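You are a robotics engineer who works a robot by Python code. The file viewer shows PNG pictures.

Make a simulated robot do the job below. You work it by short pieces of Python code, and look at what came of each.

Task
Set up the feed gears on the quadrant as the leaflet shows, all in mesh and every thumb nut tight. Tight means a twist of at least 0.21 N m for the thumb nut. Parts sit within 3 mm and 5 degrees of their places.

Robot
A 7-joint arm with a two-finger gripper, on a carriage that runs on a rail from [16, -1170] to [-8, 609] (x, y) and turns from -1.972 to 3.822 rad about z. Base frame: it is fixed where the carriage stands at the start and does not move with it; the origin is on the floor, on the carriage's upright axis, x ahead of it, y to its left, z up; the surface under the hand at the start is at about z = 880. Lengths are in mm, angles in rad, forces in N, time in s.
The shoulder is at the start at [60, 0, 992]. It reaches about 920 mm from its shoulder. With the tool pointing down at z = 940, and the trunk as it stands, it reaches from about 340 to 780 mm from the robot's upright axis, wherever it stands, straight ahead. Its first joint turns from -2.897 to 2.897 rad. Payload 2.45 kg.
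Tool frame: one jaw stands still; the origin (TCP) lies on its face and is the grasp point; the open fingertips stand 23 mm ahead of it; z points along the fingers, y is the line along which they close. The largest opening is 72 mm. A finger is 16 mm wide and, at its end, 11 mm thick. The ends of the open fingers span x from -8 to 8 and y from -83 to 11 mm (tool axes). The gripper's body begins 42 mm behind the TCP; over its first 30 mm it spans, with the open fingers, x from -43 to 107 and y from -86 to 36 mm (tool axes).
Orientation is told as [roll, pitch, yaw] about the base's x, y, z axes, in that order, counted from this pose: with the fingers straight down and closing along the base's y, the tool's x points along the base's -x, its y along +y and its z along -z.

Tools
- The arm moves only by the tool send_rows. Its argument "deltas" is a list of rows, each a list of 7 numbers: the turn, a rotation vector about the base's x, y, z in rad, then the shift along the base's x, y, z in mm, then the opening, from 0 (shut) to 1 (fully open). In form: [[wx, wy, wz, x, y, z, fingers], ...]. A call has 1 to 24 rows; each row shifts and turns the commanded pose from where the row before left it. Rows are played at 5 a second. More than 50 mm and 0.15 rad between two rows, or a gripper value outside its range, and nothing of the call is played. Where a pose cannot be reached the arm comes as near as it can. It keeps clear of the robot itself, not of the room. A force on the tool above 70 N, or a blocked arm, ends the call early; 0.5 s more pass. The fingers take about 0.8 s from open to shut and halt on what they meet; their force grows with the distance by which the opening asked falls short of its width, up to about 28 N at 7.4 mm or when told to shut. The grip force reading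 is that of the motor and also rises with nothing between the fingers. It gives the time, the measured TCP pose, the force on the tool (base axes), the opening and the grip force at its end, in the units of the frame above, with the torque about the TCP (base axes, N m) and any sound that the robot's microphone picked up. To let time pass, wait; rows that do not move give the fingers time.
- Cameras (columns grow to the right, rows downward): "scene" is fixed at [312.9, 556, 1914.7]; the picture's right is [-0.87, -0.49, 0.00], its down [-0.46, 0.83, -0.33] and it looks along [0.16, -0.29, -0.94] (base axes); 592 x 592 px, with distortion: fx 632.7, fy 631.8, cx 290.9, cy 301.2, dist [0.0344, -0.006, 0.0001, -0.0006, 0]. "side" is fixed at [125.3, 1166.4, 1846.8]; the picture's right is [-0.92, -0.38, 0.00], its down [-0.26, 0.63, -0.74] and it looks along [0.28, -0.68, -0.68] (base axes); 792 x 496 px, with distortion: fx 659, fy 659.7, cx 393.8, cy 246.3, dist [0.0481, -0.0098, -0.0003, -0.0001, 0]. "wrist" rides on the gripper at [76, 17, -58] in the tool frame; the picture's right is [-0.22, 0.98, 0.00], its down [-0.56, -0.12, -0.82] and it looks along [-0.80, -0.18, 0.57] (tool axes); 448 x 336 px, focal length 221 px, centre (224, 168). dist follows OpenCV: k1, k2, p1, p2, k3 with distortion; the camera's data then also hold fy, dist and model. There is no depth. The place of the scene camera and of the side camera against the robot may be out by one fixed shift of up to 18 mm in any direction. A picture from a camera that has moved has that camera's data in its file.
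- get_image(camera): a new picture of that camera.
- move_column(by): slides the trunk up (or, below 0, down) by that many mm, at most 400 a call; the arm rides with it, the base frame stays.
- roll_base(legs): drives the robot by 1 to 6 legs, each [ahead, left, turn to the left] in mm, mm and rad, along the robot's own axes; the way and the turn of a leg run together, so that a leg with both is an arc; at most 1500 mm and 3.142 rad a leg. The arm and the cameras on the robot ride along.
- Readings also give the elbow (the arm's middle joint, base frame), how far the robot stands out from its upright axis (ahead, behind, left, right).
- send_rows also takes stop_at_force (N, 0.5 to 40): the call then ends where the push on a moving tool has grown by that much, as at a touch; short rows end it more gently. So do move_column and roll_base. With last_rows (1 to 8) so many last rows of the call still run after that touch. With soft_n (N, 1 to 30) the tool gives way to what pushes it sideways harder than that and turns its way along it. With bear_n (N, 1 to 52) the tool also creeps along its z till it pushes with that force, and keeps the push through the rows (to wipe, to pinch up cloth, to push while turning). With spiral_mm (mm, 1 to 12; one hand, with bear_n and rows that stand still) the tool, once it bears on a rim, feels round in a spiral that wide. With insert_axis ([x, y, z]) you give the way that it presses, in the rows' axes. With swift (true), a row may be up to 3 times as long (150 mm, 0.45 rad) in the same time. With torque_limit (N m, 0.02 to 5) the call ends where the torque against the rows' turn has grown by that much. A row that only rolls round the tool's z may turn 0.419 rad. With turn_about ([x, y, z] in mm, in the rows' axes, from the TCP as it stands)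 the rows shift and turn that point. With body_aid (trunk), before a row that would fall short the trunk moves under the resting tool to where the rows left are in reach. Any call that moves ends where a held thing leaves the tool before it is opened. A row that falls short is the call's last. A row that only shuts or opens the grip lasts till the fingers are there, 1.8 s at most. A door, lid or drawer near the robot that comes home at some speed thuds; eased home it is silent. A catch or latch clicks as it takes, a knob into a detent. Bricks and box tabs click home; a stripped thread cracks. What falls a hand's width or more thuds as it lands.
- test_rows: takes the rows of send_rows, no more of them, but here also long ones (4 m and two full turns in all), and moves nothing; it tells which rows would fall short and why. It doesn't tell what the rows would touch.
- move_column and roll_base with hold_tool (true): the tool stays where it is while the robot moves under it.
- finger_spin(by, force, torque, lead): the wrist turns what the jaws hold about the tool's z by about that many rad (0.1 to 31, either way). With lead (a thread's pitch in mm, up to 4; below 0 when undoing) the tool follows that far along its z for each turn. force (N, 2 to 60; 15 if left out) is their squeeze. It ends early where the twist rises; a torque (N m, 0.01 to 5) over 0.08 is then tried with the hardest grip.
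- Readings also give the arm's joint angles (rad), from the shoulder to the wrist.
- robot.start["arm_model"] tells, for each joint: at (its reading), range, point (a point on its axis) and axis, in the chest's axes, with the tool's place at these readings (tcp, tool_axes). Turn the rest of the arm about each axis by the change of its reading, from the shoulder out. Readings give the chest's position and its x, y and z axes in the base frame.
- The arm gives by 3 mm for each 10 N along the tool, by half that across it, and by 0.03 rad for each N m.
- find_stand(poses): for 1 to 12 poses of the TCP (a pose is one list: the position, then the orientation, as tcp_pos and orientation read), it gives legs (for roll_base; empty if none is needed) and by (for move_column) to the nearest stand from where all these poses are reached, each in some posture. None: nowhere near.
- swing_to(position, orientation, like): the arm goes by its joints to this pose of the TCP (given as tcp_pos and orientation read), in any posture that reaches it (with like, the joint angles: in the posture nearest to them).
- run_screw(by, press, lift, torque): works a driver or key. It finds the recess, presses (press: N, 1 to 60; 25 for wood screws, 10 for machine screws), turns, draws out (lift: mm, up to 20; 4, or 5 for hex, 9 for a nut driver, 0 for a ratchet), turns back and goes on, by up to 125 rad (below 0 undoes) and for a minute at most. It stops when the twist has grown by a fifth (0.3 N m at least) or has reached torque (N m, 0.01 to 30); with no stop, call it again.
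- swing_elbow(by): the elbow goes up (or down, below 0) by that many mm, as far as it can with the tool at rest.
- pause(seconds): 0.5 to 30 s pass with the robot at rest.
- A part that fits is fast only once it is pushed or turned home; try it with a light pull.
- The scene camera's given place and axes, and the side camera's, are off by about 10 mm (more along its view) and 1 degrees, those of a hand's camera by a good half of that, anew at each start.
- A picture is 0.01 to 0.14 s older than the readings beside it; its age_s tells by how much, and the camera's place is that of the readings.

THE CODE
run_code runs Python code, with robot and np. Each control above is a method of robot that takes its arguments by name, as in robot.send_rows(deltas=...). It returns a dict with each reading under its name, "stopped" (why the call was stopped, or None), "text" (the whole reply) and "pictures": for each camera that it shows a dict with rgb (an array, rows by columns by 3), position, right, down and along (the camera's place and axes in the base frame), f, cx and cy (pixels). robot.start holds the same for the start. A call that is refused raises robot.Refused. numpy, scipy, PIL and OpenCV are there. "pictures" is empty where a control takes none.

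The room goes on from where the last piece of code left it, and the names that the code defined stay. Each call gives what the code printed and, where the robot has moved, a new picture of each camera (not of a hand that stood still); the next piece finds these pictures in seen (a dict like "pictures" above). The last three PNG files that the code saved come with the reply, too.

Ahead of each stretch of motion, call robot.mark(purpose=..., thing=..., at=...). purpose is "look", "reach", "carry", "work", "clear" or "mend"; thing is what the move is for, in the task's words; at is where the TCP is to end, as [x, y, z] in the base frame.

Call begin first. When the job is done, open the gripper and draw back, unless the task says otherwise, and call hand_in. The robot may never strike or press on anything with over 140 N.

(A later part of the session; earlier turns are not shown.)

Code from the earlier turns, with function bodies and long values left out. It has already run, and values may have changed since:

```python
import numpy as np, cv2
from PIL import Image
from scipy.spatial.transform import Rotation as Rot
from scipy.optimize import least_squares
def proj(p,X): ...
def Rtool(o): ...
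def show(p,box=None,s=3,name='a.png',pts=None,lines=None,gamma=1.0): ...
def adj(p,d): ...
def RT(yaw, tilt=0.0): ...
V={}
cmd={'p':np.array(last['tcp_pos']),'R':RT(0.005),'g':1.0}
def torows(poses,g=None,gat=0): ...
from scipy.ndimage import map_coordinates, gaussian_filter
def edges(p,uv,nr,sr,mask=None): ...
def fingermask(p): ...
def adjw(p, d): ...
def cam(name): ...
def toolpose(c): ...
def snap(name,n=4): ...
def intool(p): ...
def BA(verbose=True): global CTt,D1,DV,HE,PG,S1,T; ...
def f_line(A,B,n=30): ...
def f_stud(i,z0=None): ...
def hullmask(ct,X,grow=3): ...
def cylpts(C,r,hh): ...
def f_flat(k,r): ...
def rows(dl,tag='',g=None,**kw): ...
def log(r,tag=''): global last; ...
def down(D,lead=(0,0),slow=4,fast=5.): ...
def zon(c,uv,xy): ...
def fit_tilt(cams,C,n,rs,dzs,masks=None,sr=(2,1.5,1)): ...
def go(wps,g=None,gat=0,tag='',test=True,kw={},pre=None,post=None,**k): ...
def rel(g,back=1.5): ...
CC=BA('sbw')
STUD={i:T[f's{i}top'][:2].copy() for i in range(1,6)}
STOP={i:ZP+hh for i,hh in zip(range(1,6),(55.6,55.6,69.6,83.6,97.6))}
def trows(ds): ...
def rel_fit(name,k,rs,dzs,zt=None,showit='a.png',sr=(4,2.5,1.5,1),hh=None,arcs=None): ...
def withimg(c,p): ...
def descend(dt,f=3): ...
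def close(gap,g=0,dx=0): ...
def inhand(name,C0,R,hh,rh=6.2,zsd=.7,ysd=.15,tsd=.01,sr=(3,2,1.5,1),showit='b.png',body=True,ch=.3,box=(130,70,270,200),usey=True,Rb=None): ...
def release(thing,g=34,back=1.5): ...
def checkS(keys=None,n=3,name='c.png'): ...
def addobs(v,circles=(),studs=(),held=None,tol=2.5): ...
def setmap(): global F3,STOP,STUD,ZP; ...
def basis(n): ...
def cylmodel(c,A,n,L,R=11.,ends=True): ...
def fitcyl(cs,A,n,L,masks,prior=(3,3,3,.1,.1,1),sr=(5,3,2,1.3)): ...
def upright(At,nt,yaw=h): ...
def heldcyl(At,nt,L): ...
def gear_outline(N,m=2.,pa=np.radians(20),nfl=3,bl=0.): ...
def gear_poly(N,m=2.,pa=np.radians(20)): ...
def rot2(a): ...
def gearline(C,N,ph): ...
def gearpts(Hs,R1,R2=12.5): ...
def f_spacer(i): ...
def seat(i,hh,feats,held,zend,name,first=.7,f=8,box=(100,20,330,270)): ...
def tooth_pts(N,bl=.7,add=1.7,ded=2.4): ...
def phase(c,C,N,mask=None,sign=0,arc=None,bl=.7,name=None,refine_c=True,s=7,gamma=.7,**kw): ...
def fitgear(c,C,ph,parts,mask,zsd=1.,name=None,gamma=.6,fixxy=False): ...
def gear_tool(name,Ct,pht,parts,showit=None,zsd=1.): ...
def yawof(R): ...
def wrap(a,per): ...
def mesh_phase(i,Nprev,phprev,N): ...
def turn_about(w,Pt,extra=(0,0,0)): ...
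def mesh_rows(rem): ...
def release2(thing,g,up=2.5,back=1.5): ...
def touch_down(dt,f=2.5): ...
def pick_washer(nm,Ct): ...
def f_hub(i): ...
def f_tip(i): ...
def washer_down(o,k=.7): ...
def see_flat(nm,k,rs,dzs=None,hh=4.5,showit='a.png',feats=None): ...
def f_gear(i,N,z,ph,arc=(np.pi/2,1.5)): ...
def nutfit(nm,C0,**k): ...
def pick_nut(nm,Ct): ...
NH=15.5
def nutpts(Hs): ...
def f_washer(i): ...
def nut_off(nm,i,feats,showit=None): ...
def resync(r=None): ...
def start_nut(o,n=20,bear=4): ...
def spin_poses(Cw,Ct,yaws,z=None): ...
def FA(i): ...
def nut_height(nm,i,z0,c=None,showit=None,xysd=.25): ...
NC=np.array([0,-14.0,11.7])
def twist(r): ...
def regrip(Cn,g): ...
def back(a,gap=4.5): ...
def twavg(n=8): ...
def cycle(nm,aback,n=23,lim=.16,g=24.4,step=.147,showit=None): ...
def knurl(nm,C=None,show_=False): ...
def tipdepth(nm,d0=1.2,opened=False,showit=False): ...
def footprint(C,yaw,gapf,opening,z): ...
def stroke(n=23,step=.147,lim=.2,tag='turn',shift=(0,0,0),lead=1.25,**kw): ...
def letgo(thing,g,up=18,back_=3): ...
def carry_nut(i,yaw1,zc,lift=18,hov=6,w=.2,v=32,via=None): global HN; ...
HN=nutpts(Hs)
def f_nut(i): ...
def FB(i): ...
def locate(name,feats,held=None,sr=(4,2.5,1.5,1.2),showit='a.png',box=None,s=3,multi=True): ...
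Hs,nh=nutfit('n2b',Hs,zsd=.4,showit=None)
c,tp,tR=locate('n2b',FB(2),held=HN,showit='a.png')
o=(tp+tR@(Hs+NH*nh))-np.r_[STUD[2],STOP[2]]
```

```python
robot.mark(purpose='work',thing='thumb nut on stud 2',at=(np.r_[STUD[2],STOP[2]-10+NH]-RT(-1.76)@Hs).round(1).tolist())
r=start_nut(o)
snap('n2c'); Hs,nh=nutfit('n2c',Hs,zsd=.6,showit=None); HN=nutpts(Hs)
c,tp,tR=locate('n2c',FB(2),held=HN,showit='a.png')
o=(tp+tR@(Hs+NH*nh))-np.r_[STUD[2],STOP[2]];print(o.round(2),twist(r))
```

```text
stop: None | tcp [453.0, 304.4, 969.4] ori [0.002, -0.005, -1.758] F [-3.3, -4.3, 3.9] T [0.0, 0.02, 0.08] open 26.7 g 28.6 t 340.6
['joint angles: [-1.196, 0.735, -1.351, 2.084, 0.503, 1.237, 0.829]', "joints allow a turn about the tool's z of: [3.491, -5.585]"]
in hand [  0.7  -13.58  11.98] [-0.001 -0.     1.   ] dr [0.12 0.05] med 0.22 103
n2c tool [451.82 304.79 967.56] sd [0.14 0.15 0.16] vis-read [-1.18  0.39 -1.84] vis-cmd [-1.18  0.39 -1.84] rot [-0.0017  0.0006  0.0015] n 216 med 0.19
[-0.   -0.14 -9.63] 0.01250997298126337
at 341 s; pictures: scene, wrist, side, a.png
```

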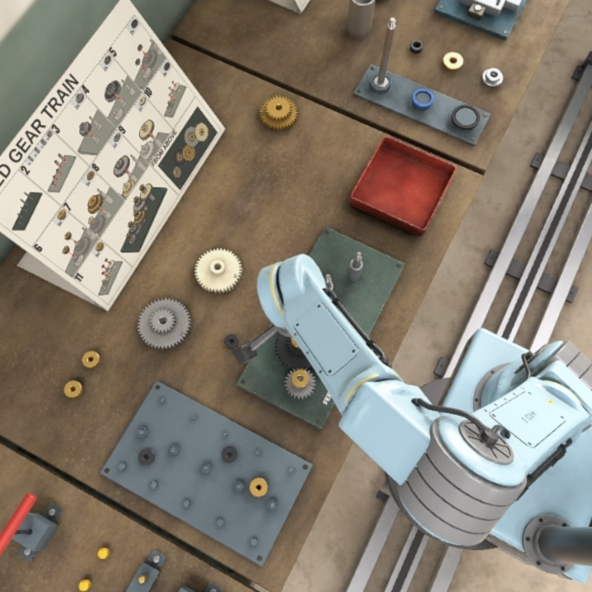

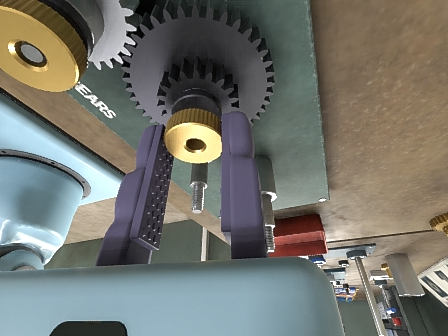

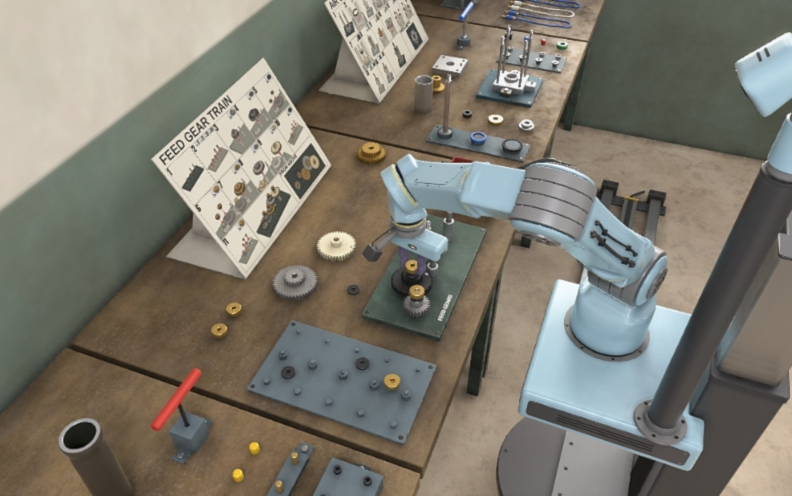

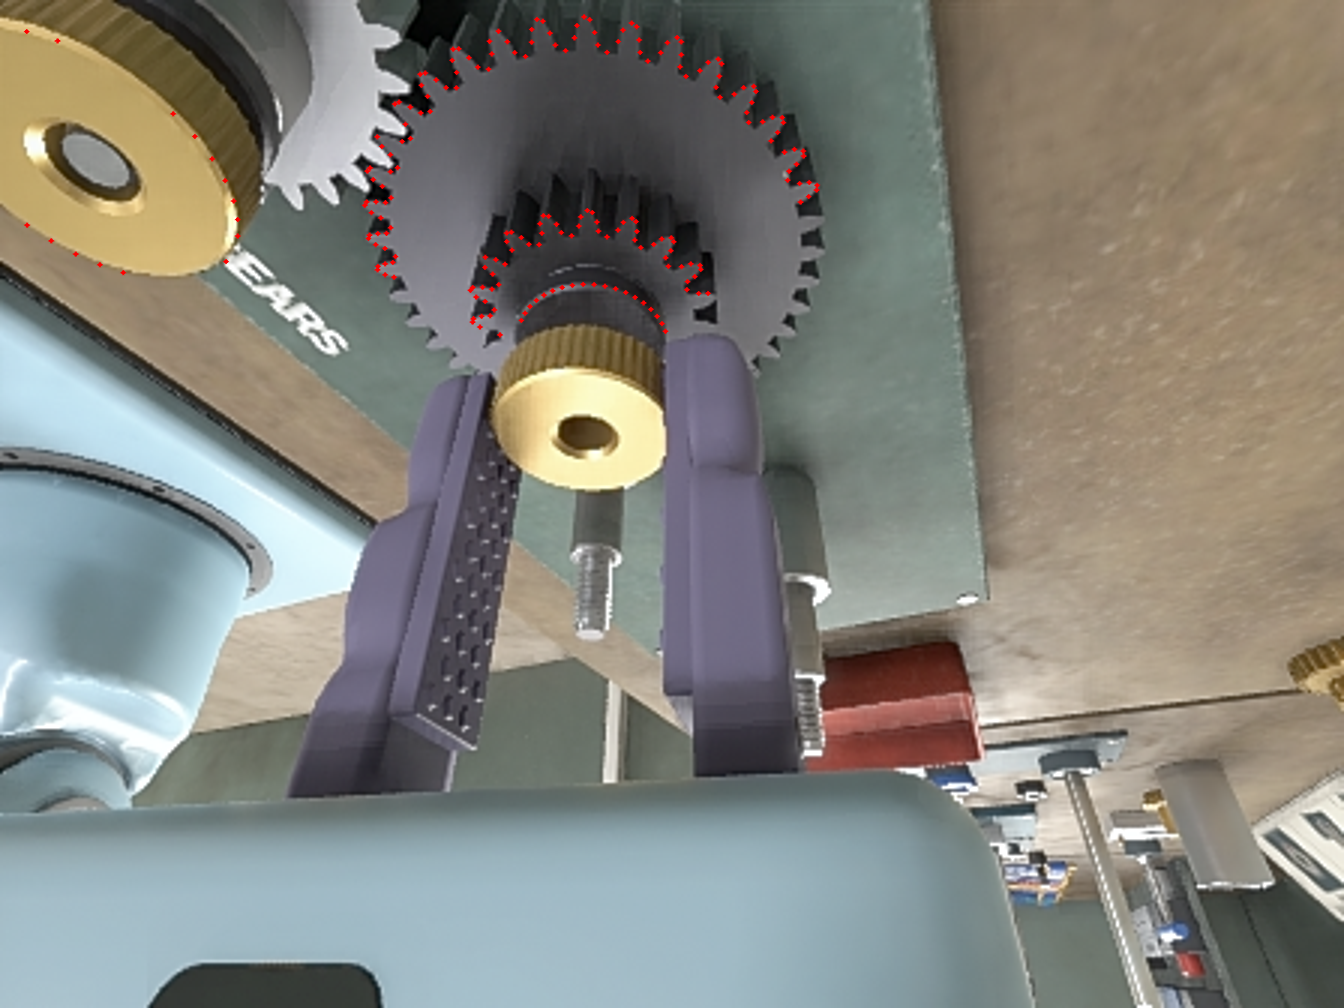

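```python
def eased(n):
    w=np.ones(n);w[0]=.55;w[-1]=.45;w[-2]=.85;return w/w.sum()
def back(a,gap=4.5,n=None):
    ctr=cmd['p']+cmd['R']@NC; n=n or min(23,int(np.ceil(a/.22+1.2))); g=(28.2+2*gap)/72; Ct=NC-[0,gap,0]; Rc=cmd['R']
    ps=[(ctr-Rot.from_rotvec([0,0,t]).as_matrix()@Rc@Ct,Rot.from_rotvec([0,0,t]).as_matrix()@Rc) for t in np.cumsum(eased(n))*a]
    R_=[[0,0,0,0,0,0,g]]+torows(ps,g=g*72)
    t=robot.test_rows(deltas=R_)['text']; assert 'every row is in reach' in t,t
    r=rows(R_,tag='back',swift=True); print('    q',r['joint angles'],'elbow',r['elbow']); return r
NC=np.array([0,-13.8,11.9])
r=back(4.9)
snap('n2b1'); Cn,nn=nutfit('n2b1',[0,-18.3,12],usey=False,sr=(5,3,2,1.5,1),showit='c.png')
```

```text
back stop: None | tcp [439.9, 289.2, 966.6] ori [0.007, 0.0, -3.136] F [1.1, 0.4, -0.2] T [-0.05, 0.01, -0.03] open 36.6 g 0.1 t 346.6
    cmd [439.5 288.6 969.4] meas-cmd [ 0.4  0.6 -2.8]
    q [-0.024, 0.3, 0.243, 2.136, -0.337, 0.836, -3.012] elbow [212.1, 209.5, 1367.6]
in hand [ -1.59 -18.22  11.25] [-0.004 -0.     1.   ] dr [0.19 0.14] med 0.2 114
at 347 s; pictures: scene, wrist, side, c.png
```

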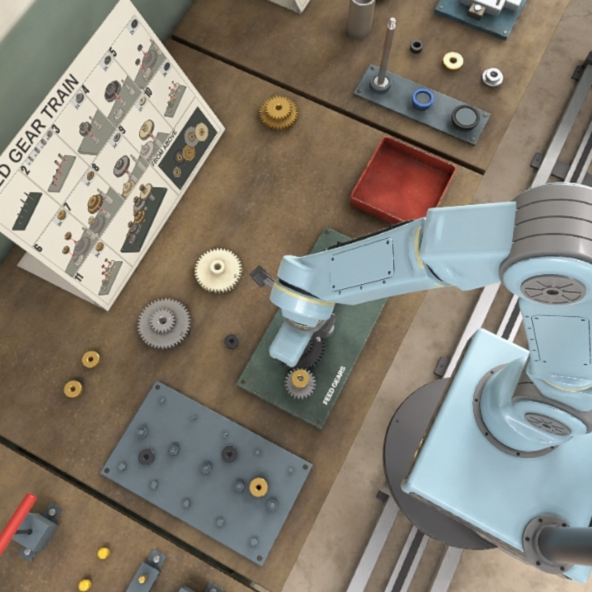

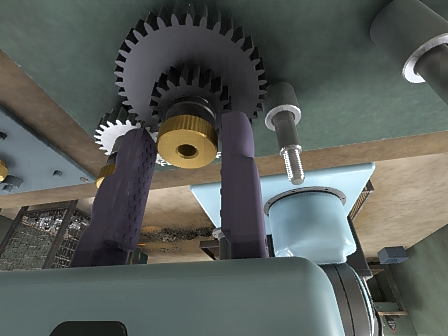

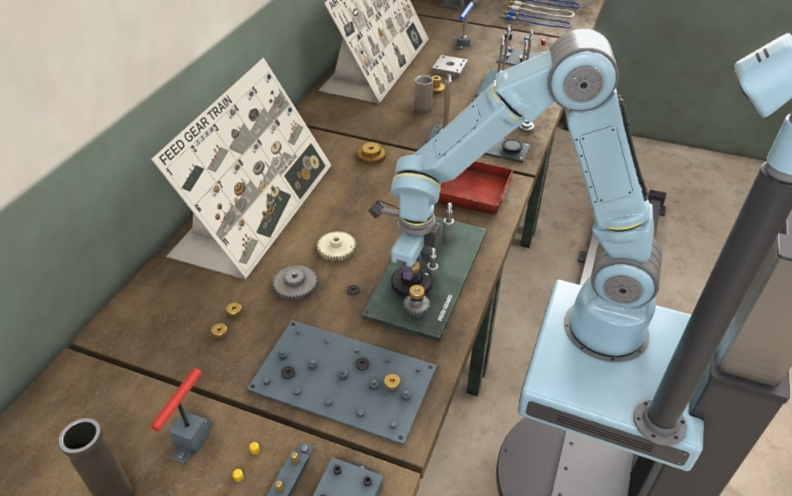

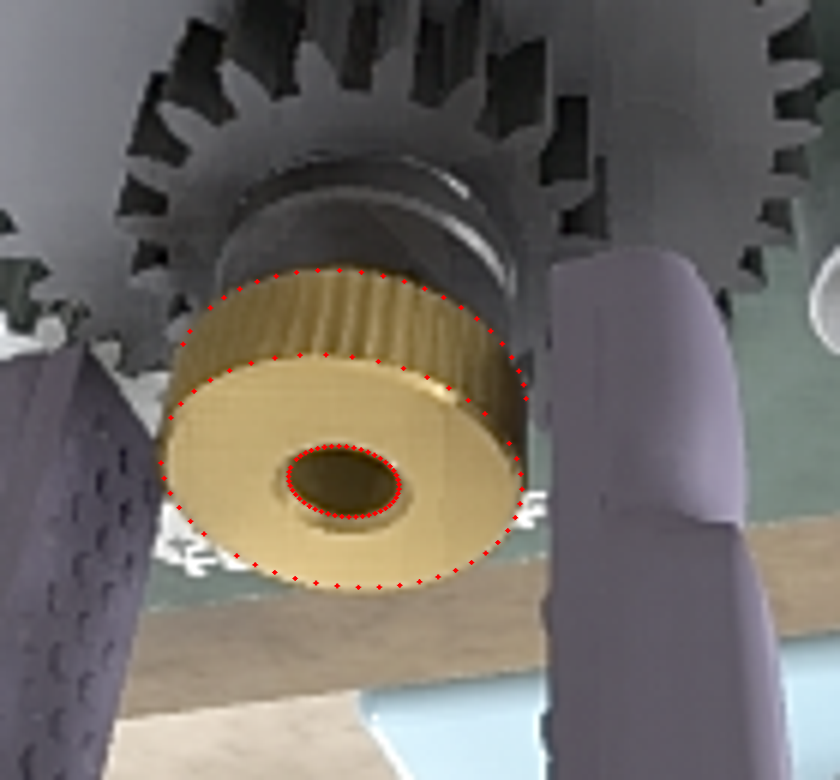

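```python
def sweep(a,n=24,lim=.2,shift=(0,0,0),lead=1.25,tag='turn'):
    st=eased(n)*a
    R_=[[0,0,-s,0,0,-lead*s/2/np.pi,float(cmd['g'])] for s in st]; b=cmd['R']@NC; ctr=cmd['p']+b+shift; y0=yawof(cmd['R'])
    for j in range(3): R_[0][3+j]+=float(shift[j])
    kw=dict(torque_limit=lim) if lim else {}
    if st.max()>.149: kw['swift']=True
    r=log(robot.send_rows(deltas=R_,turn_about=b.tolist(),**kw),tag)
    if r['stopped']: a=(y0-r['orientation'][2]+.3)%(2*np.pi)-.3; resync()
    else: cmd['R']=Rot.from_rotvec([0,0,-a]).as_matrix()@cmd['R']; cmd['p']=ctr+[0,0,-lead*a/2/np.pi]-cmd['R']@NC
    print('    turned',round(a,2),'twist',round(twist(r),3),'q7',r['joint angles'][6],'elbow',r['elbow'],'meas-cmd',(np.array(r['tcp_pos'])-cmd['p']).round(1)); return r,a
def quiet(f,*a,**k):
    import io,contextlib
    with contextlib.redirect_stdout(io.StringIO()): return f(*a,**k)
def nutz(nm,i,feats,showit=None):
    snap(nm); C,_=quiet(nutfit,nm,[0,-14,12],sr=(4,3,2,1.5,1),showit=None)
    c,tp,tR=quiet(locate,nm,feats,held=nutpts(C),showit=showit); o=tp+tR@C-np.r_[STUD[i],STOP[i]+NH]
    print(nm,'in hand',C.round(2),'nut bottom vs tip',o.round(2)); return o
r=regrip(Cn,24.4)
r,a=sweep(4.9,lim=.22)
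o=nutz('n2s1',2,FB(2))
```

```text
grip stop: None | tcp [440.5, 293.6, 967.0] ori [0.004, 0.001, -3.137] F [0.3, 1.5, 0.0] T [0.07, -0.01, 0.0] open 27.2 g 8.9 t 347.3
    ['mean force: [0.32, 1.43, 0.26]']
    cmd [438.4 293.  969.7] meas-cmd [ 2.1  0.6 -2.7]
turn stop: None | tcp [453.7, 304.1, 965.1] ori [0.004, 0.002, -1.76] F [4.0, 2.4, -0.6] T [0.04, 0.0, 0.02] open 27.2 g 8.9 t 352.6
    turned 4.9 twist 0.063 q7 1.34 elbow [197.0, 334.2, 1349.2] meas-cmd [ 1.8 -0.2 -3.7]
n2s1 in hand [ -1.12 -13.85  10.89] nut bottom vs tip [ -0.27  -0.61 -11.17]
at 353 s; pictures: scene, wrist, side
```

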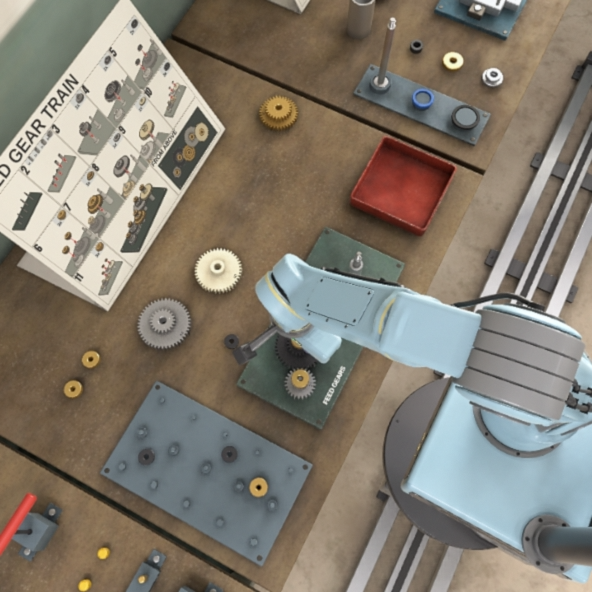

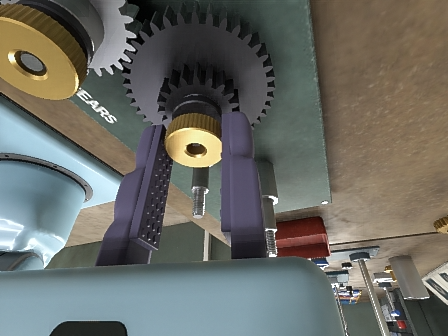

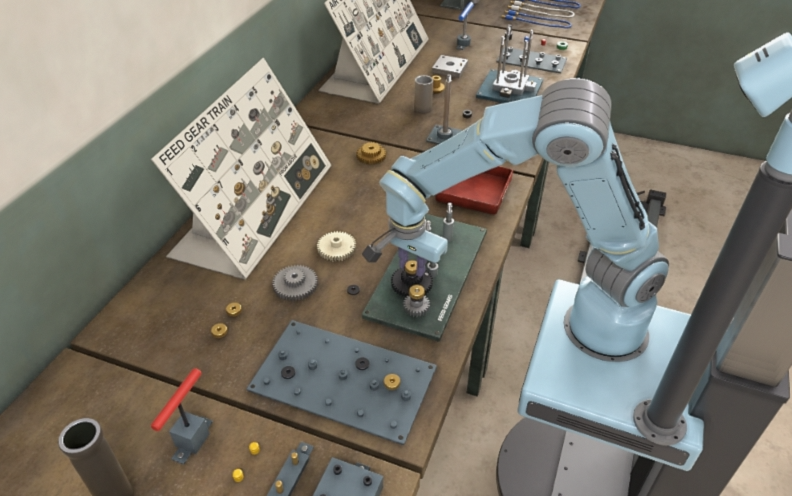

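```python
print(robot.start['arm_model'] if isinstance(robot.start['arm_model'],str) else [j.get('range') for j in robot.start['arm_model']['joints']] if 'joints' in robot.start['arm_model'] else robot.start['arm_model'])
cmd['p']=cmd['p']+[1.2,0,-3.2]
def cycle(nm,aback,afwd,lim=.22,g=24.4,showit=None,n=24):
    r=back(aback)
    snap(nm); Cn,nn=nutfit(nm,[0,-18.3,12],usey=False,sr=(5,3,2,1.5,1),showit=showit)
    assert abs(Cn[0])<3 and -21.5<Cn[1]<-15.2 and 9.5<Cn[2]<14.5,Cn
    r=regrip(Cn,g); assert 25.5<r['opening']<29
    return sweep(afwd,n=n,lim=lim)
r,a=cycle('n2b2',5.15,5.9)
o=nutz('n2s2',2,FB(2))
```

```text
{'at': [0.18535, -0.13998, 0.01833, 1.87885, -0.50702, 1.68145, -0.67719], 'range': [[-2.86234, 2.86234], [-1.46608, 2.05949], [-2.56563, 2.56563], [0.03491, 2.56563], [-2.86234, 2.86234], [-2.86234, 2.86234], [-3.00197, 3.00197]], 'point': [[60.0, 0.0, -168.4], [60.0, 0.0, 0.0], [43.3, 3.1, 120.6], [41.7, 4.2, 407.3], [148.9, -13.9, 427.6], [363.1, -50.1, 390.7], [363.1, -50.1, 320.7]], 'axis': [[0.0, 0.0, -1.0], [0.1843, 0.9829, 0.0], [-0.1371, 0.0257, 0.9902], [0.1664, 0.9861, -0.0026], [0.9721, -0.1644, -0.1673], [0.5426, 0.6748, -0.5002], [0.0, -0.0001, -1.0]], 'slides': [False, False, False, False, False, False, False], 'tcp': [363.1, -50.1, 209.1], 'tool_axes': [[-1.0, 0.0, 0.0], [0.0, 1.0, -0.0001], [0.0, -0.0001, -1.0]]}
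back stop: None | tcp [443.1, 289.8, 966.0] ori [0.006, -0.002, -2.886] F [-0.5, -0.4, 0.6] T [0.0, -0.01, 0.0] open 37.1 g 0.1 t 358.2
    cmd [444.1 289.1 965.6] meas-cmd [-1.   0.7  0.4]
    q [0.363, 0.377, 0.728, 2.126, -0.604, 0.892, -3.025] elbow [227.8, 160.2, 1359.1]
in hand [  0.06 -18.28  12.1 ] [-0.002 -0.     1.   ] dr [0.13 0.1 ] med 0.2 112
grip stop: None | tcp [443.7, 292.9, 966.8] ori [0.004, -0.002, -2.888] F [0.1, -1.7, -0.5] T [0.05, 0.01, 0.04] open 27.1 g 11.2 t 359.6
    ['mean force: [0.37, -1.32, 0.18]']
    cmd [443.1 293.5 965.5] meas-cmd [ 0.6 -0.6  1.3]
turn stop: None | tcp [449.2, 296.7, 965.5] ori [0.002, -0.001, -2.515] F [-0.1, -0.7, 3.8] T [-0.04, -0.01, 0.0] open 27.1 g 10.5 t 364.8
    turned 5.9 twist -0.007 q7 2.285 elbow [199.9, 289.3, 1361.2] meas-cmd [1.4 1.  1.2]
n2s2 in hand [ -0.27 -13.78  11.86] nut bottom vs tip [ -0.15  -0.21 -12.12]
at 365 s; pictures: scene, wrist, side
```

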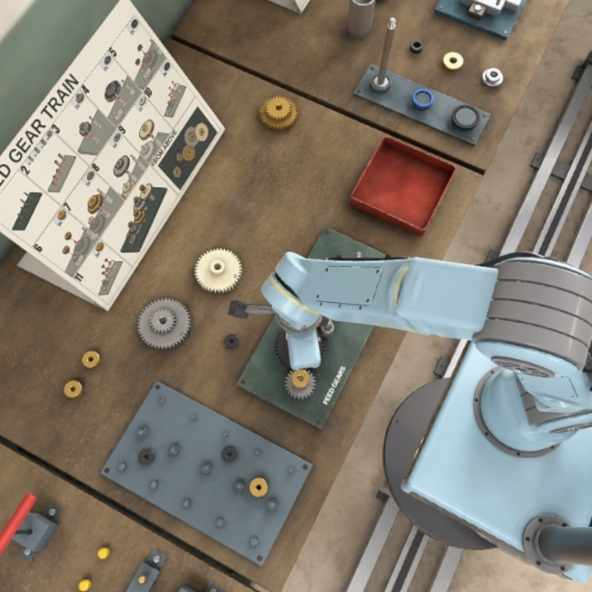

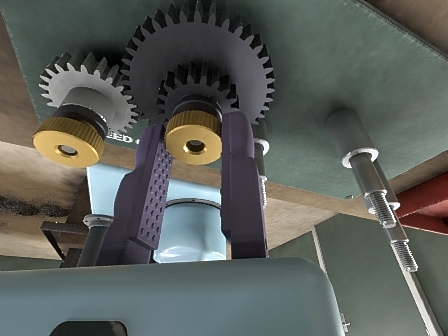

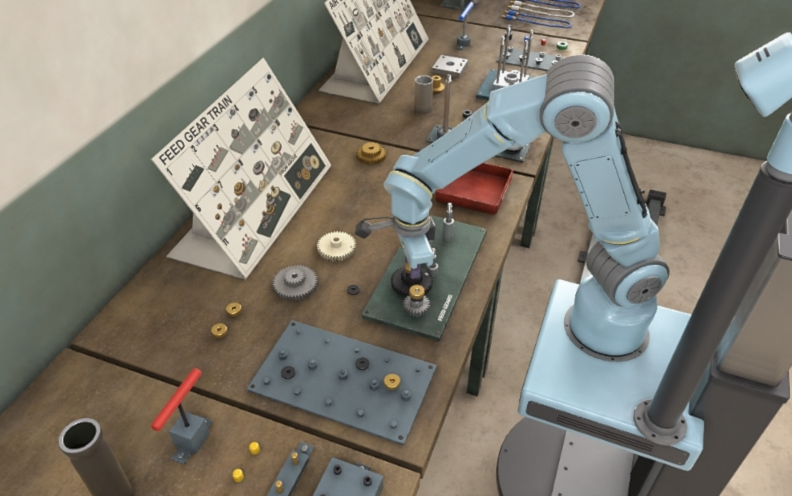

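```python
r,a=cycle('n2b3',5.45,5.9)
o=nutz('n2s3',2,FB(2)); print(tipdepth('n2s3',2.4)[0])
```

```text
back stop: None | tcp [434.6, 288.6, 962.9] ori [0.003, -0.004, 2.943] F [0.1, -0.7, 0.3] T [0.04, -0.01, 0.02] open 37.3 g 0.0 t 370.3
    cmd [436.  288.9 964.3] meas-cmd [-1.4 -0.3 -1.4]
    q [0.389, 0.374, 0.757, 2.155, -0.607, 0.873, -2.55] elbow [229.5, 158.3, 1360.5]
in hand [ -0.53 -18.97  10.67] [-0.003 -0.     1.   ] dr [0.08 0.14] med 0.15 107
grip stop: None | tcp [436.5, 293.6, 964.6] ori [0.005, -0.005, 2.941] F [-3.2, -1.6, -0.5] T [0.04, -0.01, 0.05] open 27.3 g 10.4 t 371.1
    ['mean force: [-1.96, -2.88, -0.27]']
    cmd [436.7 294.  964.9] meas-cmd [-0.2 -0.4 -0.3]
turn stop: None | tcp [442.0, 293.3, 963.7] ori [0.005, 0.001, -2.961] F [3.6, -1.1, 2.7] T [0.01, -0.01, 0.02] open 27.3 g 10.9 t 376.3
    turned 5.9 twist 0.066 q7 2.672 elbow [194.8, 299.0, 1362.9] meas-cmd [ 0.1 -0.7 -0. ]
n2s3 in hand [ -0.59 -13.94  10.97] nut bottom vs tip [ -0.6    0.01 -13.7 ]
[2.22079116 2.84551845]
at 376 s; pictures: scene, wrist, side
```

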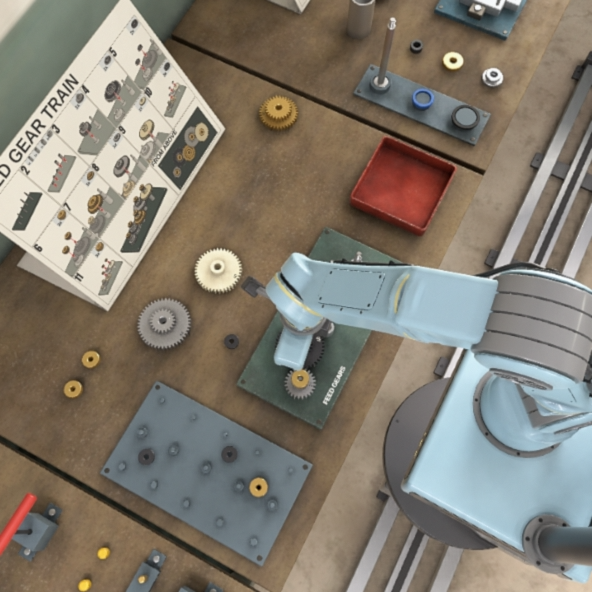

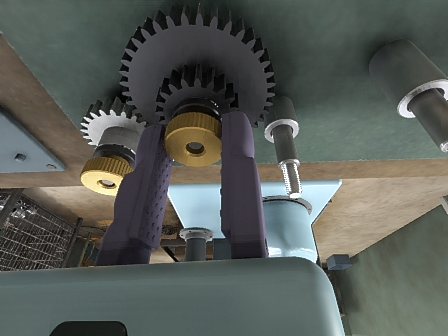

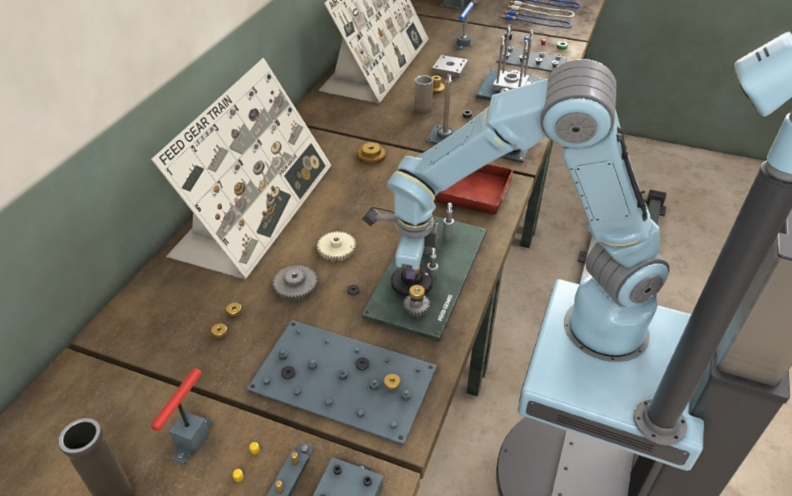

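```python
r,a=cycle('n2b4',5.7,4.2,lim=.2,g=0)
o=nutz('n2s4',2,FB(2)); print(tipdepth('n2s4',1.6)[0])
```

```text
back stop: None | tcp [434.1, 289.8, 964.3] ori [-0.001, -0.006, 2.747] F [-0.2, -0.7, 0.5] T [-0.02, 0.0, 0.03] open 37.1 g 0.0 t 382.2
    cmd [432.3 290.7 963.7] meas-cmd [ 1.8 -0.9  0.6]
    q [0.339, 0.351, 0.689, 2.162, -0.553, 0.853, -2.395] elbow [220.6, 165.2, 1363.7]
in hand [ -1.18 -18.96  11.54] [-0.002 -0.     1.   ] dr [0.06 0.1 ] med 0.2 110
grip stop: None | tcp [432.8, 294.9, 963.1] ori [0.006, -0.003, 2.745] F [-0.6, -2.2, -0.2] T [-0.06, 0.0, 0.02] open 26.7 g 27.8 t 383.8
    ['mean force: [-0.51, -2.63, 0.45]']
    cmd [433.6 295.8 963.9] meas-cmd [-0.8 -0.9 -0.8]
turn stop: None | tcp [454.8, 305.5, 962.3] ori [0.004, -0.006, -1.452] F [4.5, -8.5, -0.6] T [-0.19, -0.11, 0.13] open 26.7 g 27.9 t 391.0
    turned 4.2 twist 0.006 q7 1.388 elbow [213.0, 269.7, 1361.1] meas-cmd [ 2.3 -4.6 -0.8]
n2s4 in hand [  1.03 -13.64  11.01] nut bottom vs tip [ -0.07  -0.42 -14.24]
[1.84212974 3.20203774]
at 391 s; pictures: scene, wrist, side
```

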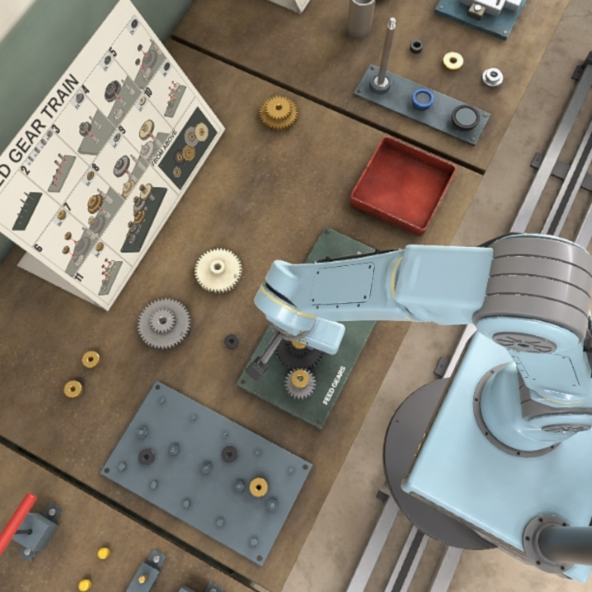

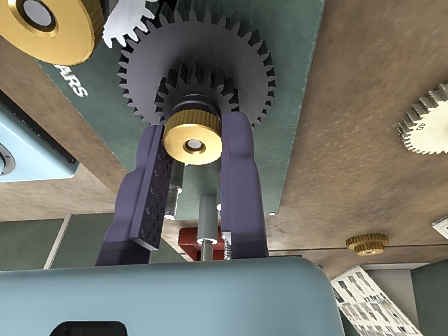

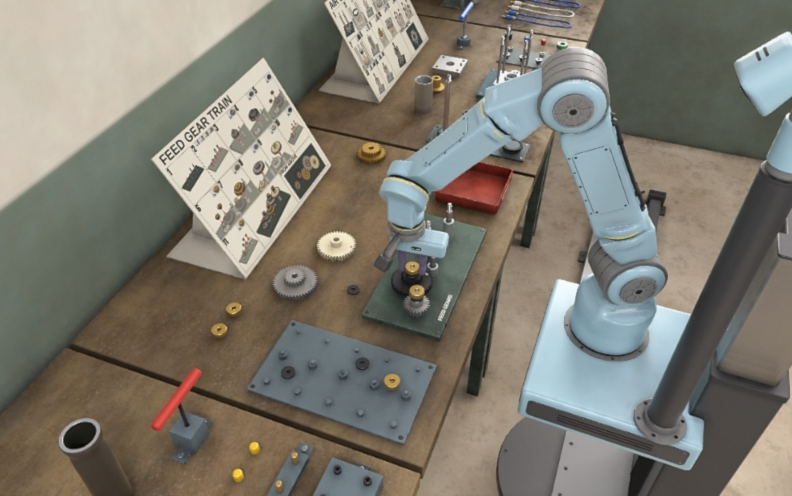

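```python
r,a=stroke(n=12,step=.125,lim=.36,shift=(1.1,-2.2,0))
o=nutz('n2s5',2,FB(2)); print(tipdepth('n2s5',1.6)[0])
```

```text
turn stop: None | tcp [439.9, 293.6, 962.2] ori [0.002, -0.005, -2.946] F [-5.2, 1.6, 0.3] T [-0.07, 0.0, 0.25] open 26.7 g 28.0 t 393.7
    turned 1.5 twist 0.184 q7 2.662 elbow [196.7, 297.4, 1362.2] meas-cmd [-2.6  0.9 -0.6]
n2s5 in hand [  1.05 -13.68  10.99] nut bottom vs tip [ -0.33  -0.16 -14.49]
[1.77507901 3.31908457]
at 394 s; pictures: scene, wrist, side
```

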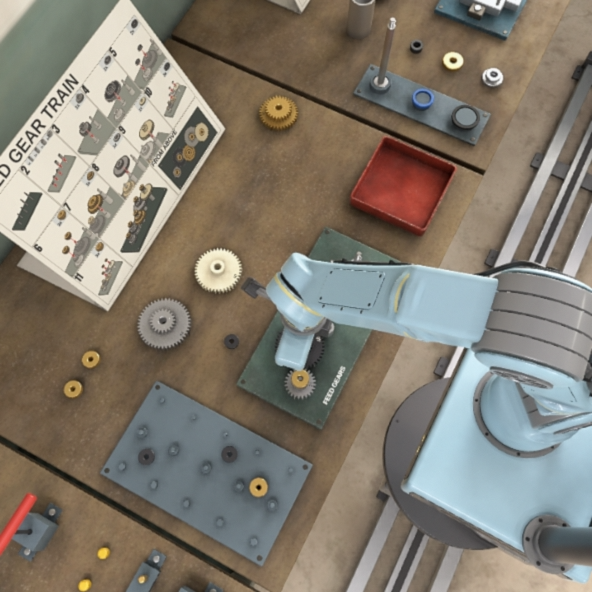

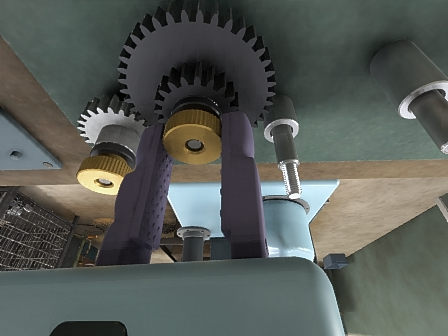

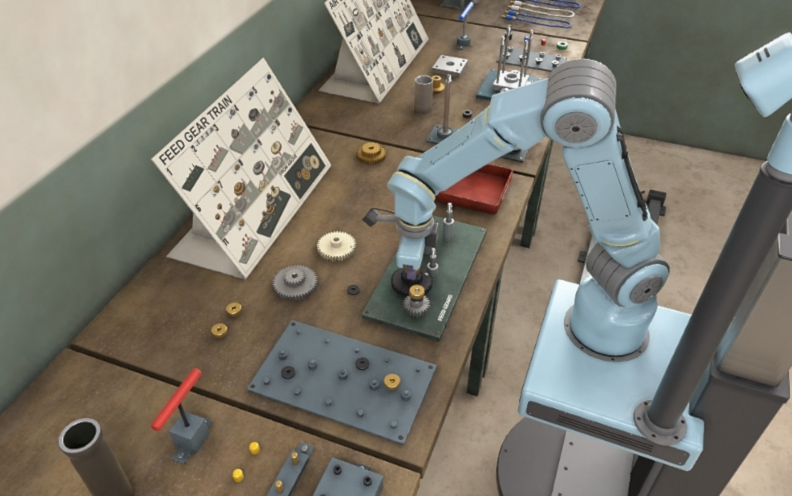

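```python
NC0=np.array([0,-13.7,11.9])
def pivot(nm):
    global NC
    snap(nm); C,_=nutfit(nm,[0,-14,12],sr=(4,3,2,1.5,1),showit=None); NC=C.copy(); return C
def unload(r,k=.2):
    import re
    m=re.search(r'mean force: \[(.*?)\]',r['text']); F=np.array(eval(m.group(1))) if m else np.array(r['contact_force'])
    return (float(F[0]*k),float(F[1]*k),0.)
def newgrip(nm,aback,g=0,showit=None):
    global NC
    r=back(aback); NC=NC0.copy()
    snap(nm); Cn,nn=nutfit(nm,[0,-18.3,12],usey=False,sr=(5,3,2,1.5,1),showit=showit)
    assert abs(Cn[0])<3 and -21.5<Cn[1]<-15.2 and 9.5<Cn[2]<14.5,Cn
    r=regrip(Cn,g); assert 25.5<r['opening']<29
    pivot(nm+'g'); return r
NC=np.array([1.05,-13.68,11.5])
r=newgrip('n2b5',2.5)
r,a=stroke(n=10,step=.11,lim=.45,shift=unload(r),lead=.5)
```

```text
back stop: None | tcp [448.7, 323.2, 962.7] ori [0.002, 0.001, -0.453] F [0.9, 0.3, -0.6] T [0.03, 0.05, -0.02] open 36.7 g 0.0 t 397.5
    cmd [449.9 322.2 962.8] meas-cmd [-1.2  1.  -0.1]
    q [-0.295, 0.33, 0.009, 2.089, -0.22, 0.838, 0.539] elbow [219.2, 247.3, 1363.4]
in hand [  0.06 -18.6   11.91] [-0.002 -0.     1.   ] dr [0.14 0.17] med 0.19 113
grip stop: None | tcp [446.7, 318.5, 962.4] ori [0.002, 0.001, -0.453] F [0.5, -1.0, -0.6] T [0.01, -0.01, 0.05] open 26.9 g 27.3 t 398.3
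    ['mean force: [-0.83, -0.86, 0.09]']
    cmd [447.7 317.8 962.8] meas-cmd [-1.   0.7 -0.4]
in hand [  1.17 -13.68  11.63] [-0.002 -0.     1.   ] dr [0.04 0.17] med 0.2 95
turn stop: None | tcp [453.1, 305.4, 962.7] ori [0.003, -0.001, -1.549] F [0.4, -0.1, -0.2] T [0.02, -0.01, 0.2] open 26.9 g 28.1 t 401.9
    turned 1.1 twist 0.199 q7 1.463 elbow [211.2, 266.8, 1364.9] meas-cmd [-1.1  0.4  0. ]
at 402 s; pictures: scene, wrist, side
```

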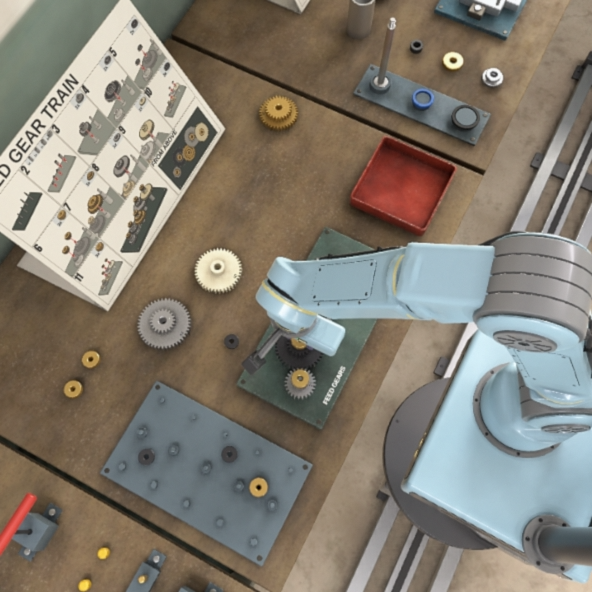

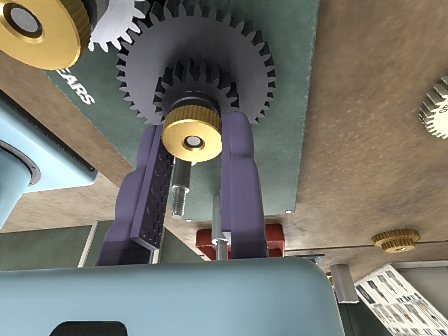

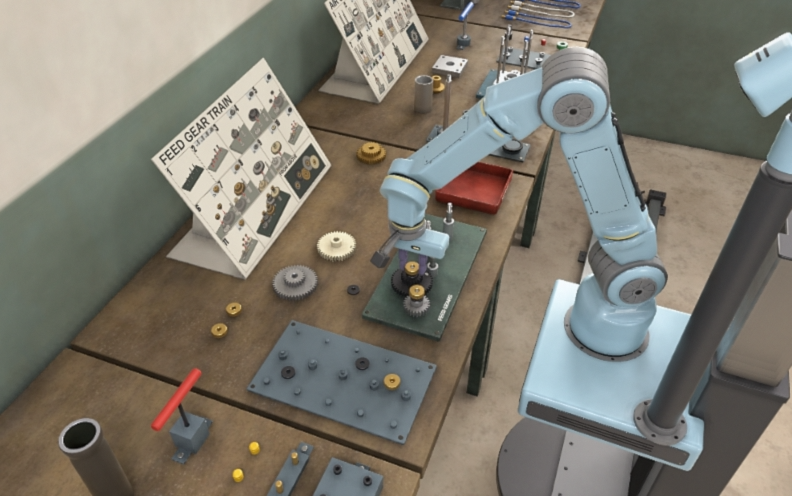

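```python
r=log(robot.pause(seconds=1.0),'relax'); print('twist',round(twist(r),3))
snap('n2t0',6)
r,a=stroke(n=6,step=.08,lim=.27,lead=0)
snap('n2t1',6)
```

```text
relax stop: None | tcp [453.1, 305.4, 962.7] ori [0.003, -0.001, -1.554] F [-0.3, -0.8, 0.0] T [-0.01, 0.03, 0.06] open 26.9 g 28.1 t 402.9
    ['mean force: [-0.13, -0.17, 0.28]']
twist 0.049
turn stop: None | tcp [451.2, 298.9, 962.5] ori [-0.004, -0.002, -2.029] F [-1.6, -0.4, 0.6] T [0.04, 0.02, 0.18] open 27.1 g 28.0 t 405.2
    turned 0.48 twist 0.164 q7 1.866 elbow [207.9, 278.0, 1361.9] meas-cmd [-1.   0.2 -0.2]
at 405 s; pictures: scene, wrist, side
```

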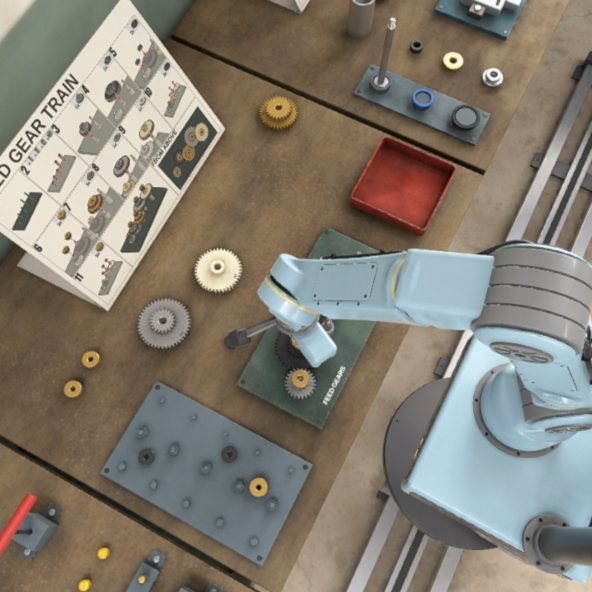

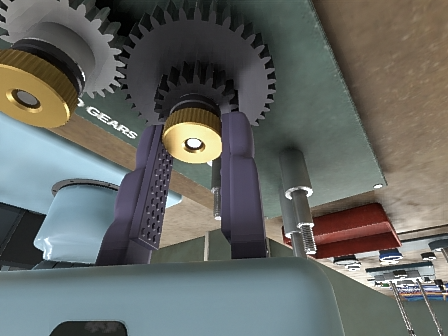

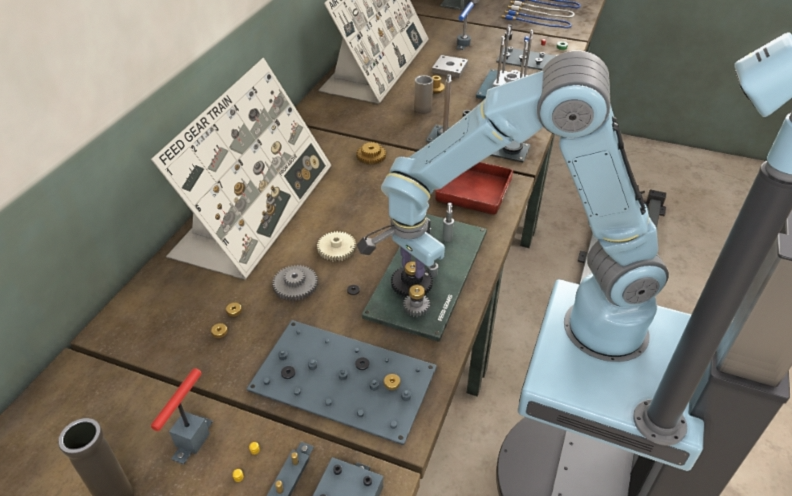

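```python
ims=[];prev=None
for nm in('n2s4','n2s5','n2b5','n2b5g','n2t0','n2t1'):
    op=nm=='n2b5'
    C,_=quiet(nutfit,nm,[0,-18.3 if op else -14,12],usey=not op,sr=(4,3,2,1.5,1),showit=None)
    th,s,B=knurl(nm,C);w=np.hanning(len(s));A=(s*w*np.exp(-1j*48*th)).sum();yaw=yawof(V[nm]['Rt'])
    print(nm,C.round(2),'amp',abs(A).round(2),'tool phase',np.angle(A).round(2),'yaw',round(yaw,3),'world phase',round(wrap(np.angle(A)+48*yaw,2*np.pi),2),'tip',tipdepth(nm,1.5,opened=op)[0].round(2))
    b=B-gaussian_filter(B,(0,10));ims.append(cv2.resize(np.clip(128+b*700,0,255).astype(np.uint8),(1005,100)))
Image.fromarray(np.vstack(ims)).save('a.png')
for nm in('n1s3','n1b4','n1b4g','n1b4e','n1t0','n1t1','n1t2','n1t3'):
    op=nm=='n1b4'
    C,_=quiet(nutfit,nm,[0,-18.3 if op else -14,12.6],usey=not op,sr=(4,3,2,1.5,1),showit=None)
    th,s,B=knurl(nm,C);w=np.hanning(len(s));A=(s*w*np.exp(-1j*48*th)).sum();yaw=yawof(V[nm]['Rt'])
    print(nm,C.round(2),'amp',abs(A).round(2),'tool phase',np.angle(A).round(2),'yaw',round(yaw,3),'world phase',round(wrap(np.angle(A)+48*yaw,2*np.pi),2))
```

```text
n2s4 [  1.03 -13.64  11.01] amp 7.32 tool phase -2.03 yaw -1.452 world phase -2.61 tip [1.84 3.2 ]
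n2s5 [  1.05 -13.68  10.99] amp 3.63 tool phase 0.76 yaw -2.946 world phase -2.42 tip [1.77 3.32]
n2b5 [  0.06 -18.6   11.91] amp 1.61 tool phase -2.79 yaw -0.453 world phase 0.6 tip [1.25 3.03]
n2b5g [  1.17 -13.68  11.63] amp 1.99 tool phase -2.53 yaw -0.453 world phase 0.86 tip [1.24 3.02]
n2t0 [  2.73 -13.66  11.71] amp 6.06 tool phase 2.79 yaw -1.554 world phase -2.68 tip [1.3  3.02]
n2t1 [  1.73 -13.78  11.09] amp 7.48 tool phase -2.1 yaw -2.029 world phase 1.04 tip [1.41 3.12]
n1s3 [ -0.15 -13.82  12.55] amp 5.45 tool phase -1.29 yaw -2.275 world phase 2.61
n1b4 [ -0.06 -18.07  13.15] amp 5.46 tool phase -1.04 yaw 0.726 world phase 2.39
n1b4g [  0.66 -13.86  12.27] amp 5.06 tool phase -0.88 yaw 0.726 world phase 2.55
n1b4e [ -0.21 -13.85  12.44] amp 3.05 tool phase -2.68 yaw 0.292 world phase -1.23
n1t0 [  0.67 -13.66  11.9 ] amp 3.19 tool phase 2.5 yaw -0.897 world phase -2.86
n1t1 [  0.17 -13.65  12.68] amp 6.75 tool phase -0.88 yaw -1.534 world phase 0.89
n1t2 [  0.12 -13.61  12.75] amp 5.23 tool phase -0.49 yaw -1.534 world phase 1.27
n1t3 [  0.67 -13.73  12.51] amp 7.13 tool phase 2.44 yaw -1.938 world phase -2.62
at 405 s; pictures: a.png
```

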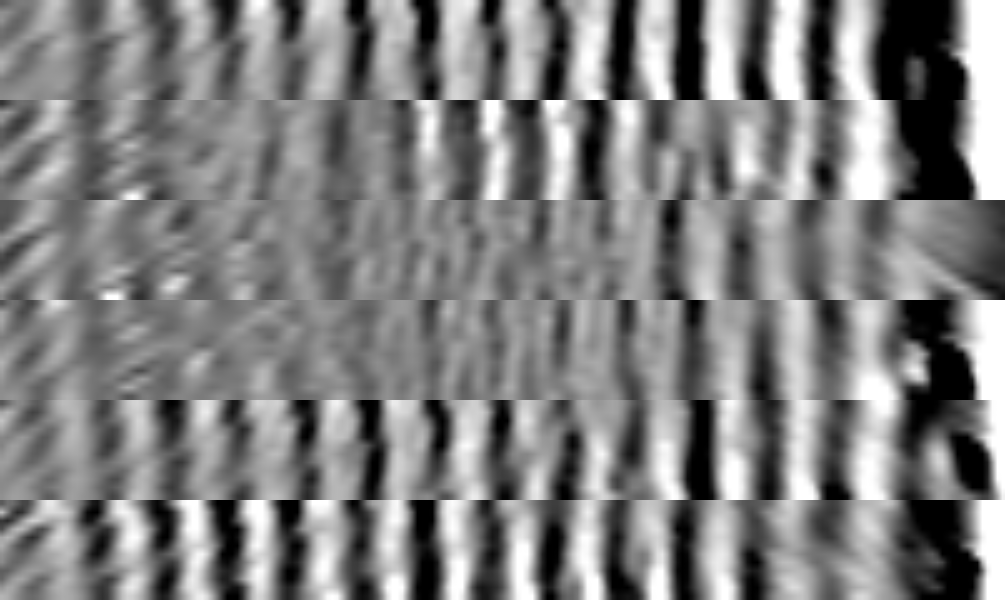

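```python
def press_turn(d,n,step,dx=0.,lim=.55):
    """lean the fixed jaw on the nut by d mm of command and turn about the stud"""
    global NC
    sh=cmd['R']@np.array([dx,-d,0.]); r=rows([(*(sh*.6),),(*(sh*.4),)],tag='lean')
    NC=NC+[-dx,d,0]
    r,a=stroke(n=n,step=step,lim=lim,lead=0)
    print('    F tool',(Rtool(r['orientation']).T@r['contact_force']).round(1),'twist about the stud',round(twist2(r),3)); return r,a
def twist2(r,C=None):
    b=Rtool(r['orientation'])@np.array([NC[0],-13.7,12])/1000; F=np.array(r['contact_force']); return r['ft_torque'][2]-(b[0]*F[1]-b[1]*F[0])
NC=np.array([1.7,-13.75,11.1])
r,a=press_turn(2.4,7,.1,dx=0)
C,_=(snap('n2t2',4),nutfit('n2t2',[1,-14,11.5],sr=(4,3,2,1.5,1),showit=None))[1]
```

```text
lean stop: None | tcp [451.1, 298.9, 962.5] ori [-0.003, -0.002, -2.032] F [4.2, -4.2, 0.1] T [0.04, 0.07, 0.11] open 26.4 g 28.0 t 405.8
    cmd [450.1 299.8 962.7] meas-cmd [ 1.  -0.9 -0.2]
turn stop: None | tcp [444.2, 293.9, 964.8] ori [0.007, -0.002, -2.728] F [4.1, -3.8, 0.3] T [-0.01, -0.01, 0.22] open 26.4 g 27.8 t 407.6
    turned 0.7 twist 0.254 q7 2.478 elbow [197.2, 295.4, 1360.2] meas-cmd [ 0.6 -1.4  2.1]
    F tool [ 2.2  5.1 -0.3] twist about the stud 0.259
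in hand [  1.46 -13.45  11.65] [-0.002 -0.     1.   ] dr [0.02 0.08] med 0.22 101
at 408 s; pictures: scene, wrist, side
```

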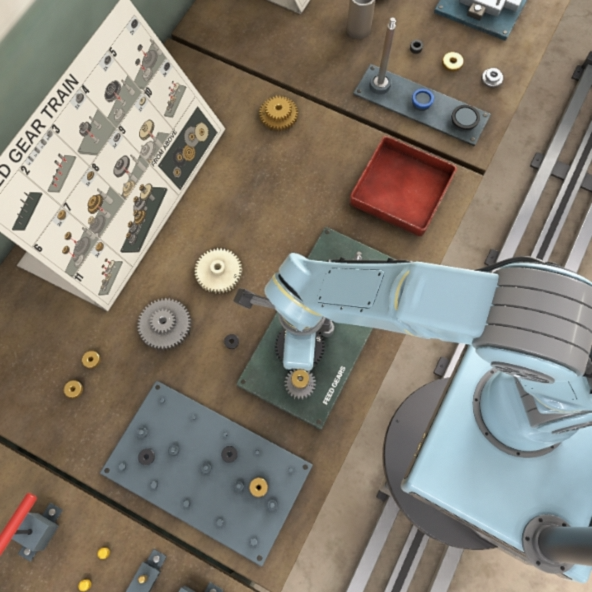

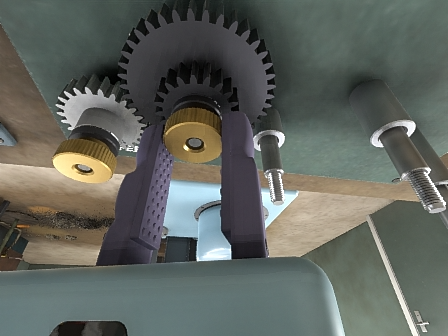

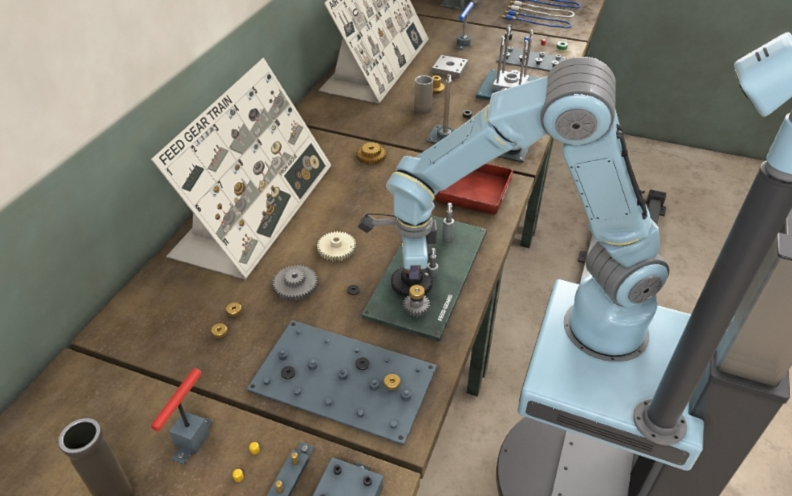

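```python
r,a=press_turn(3.2,4,.1,dx=0)
o=nutz('n2t3',2,FB(2)); print(tipdepth('n2t3',1.4)[0])
```

```text
lean stop: None | tcp [444.0, 294.0, 964.8] ori [0.006, -0.001, -2.736] F [5.8, -12.3, 2.3] T [-0.05, 0.03, 0.12] open 26.4 g 27.3 t 408.2
    cmd [442.4 298.3 962.7] meas-cmd [ 1.6 -4.3  2.1]
turn stop: None | tcp [441.3, 293.5, 963.6] ori [0.009, 0.008, -3.129] F [4.6, -15.7, 2.0] T [-0.22, -0.08, 0.18] open 26.4 g 27.8 t 409.4
    turned 0.4 twist 0.244 q7 2.826 elbow [194.7, 307.1, 1362.8] meas-cmd [ 2.2 -4.8  0.9]
    F tool [ 4.4 15.8 -1.8] twist about the stud 0.268
n2t3 in hand [ -0.89 -13.48  11.57] nut bottom vs tip [  0.01  -0.19 -14.18]
[1.29694578 3.01471375]
at 409 s; pictures: scene, wrist, side
```

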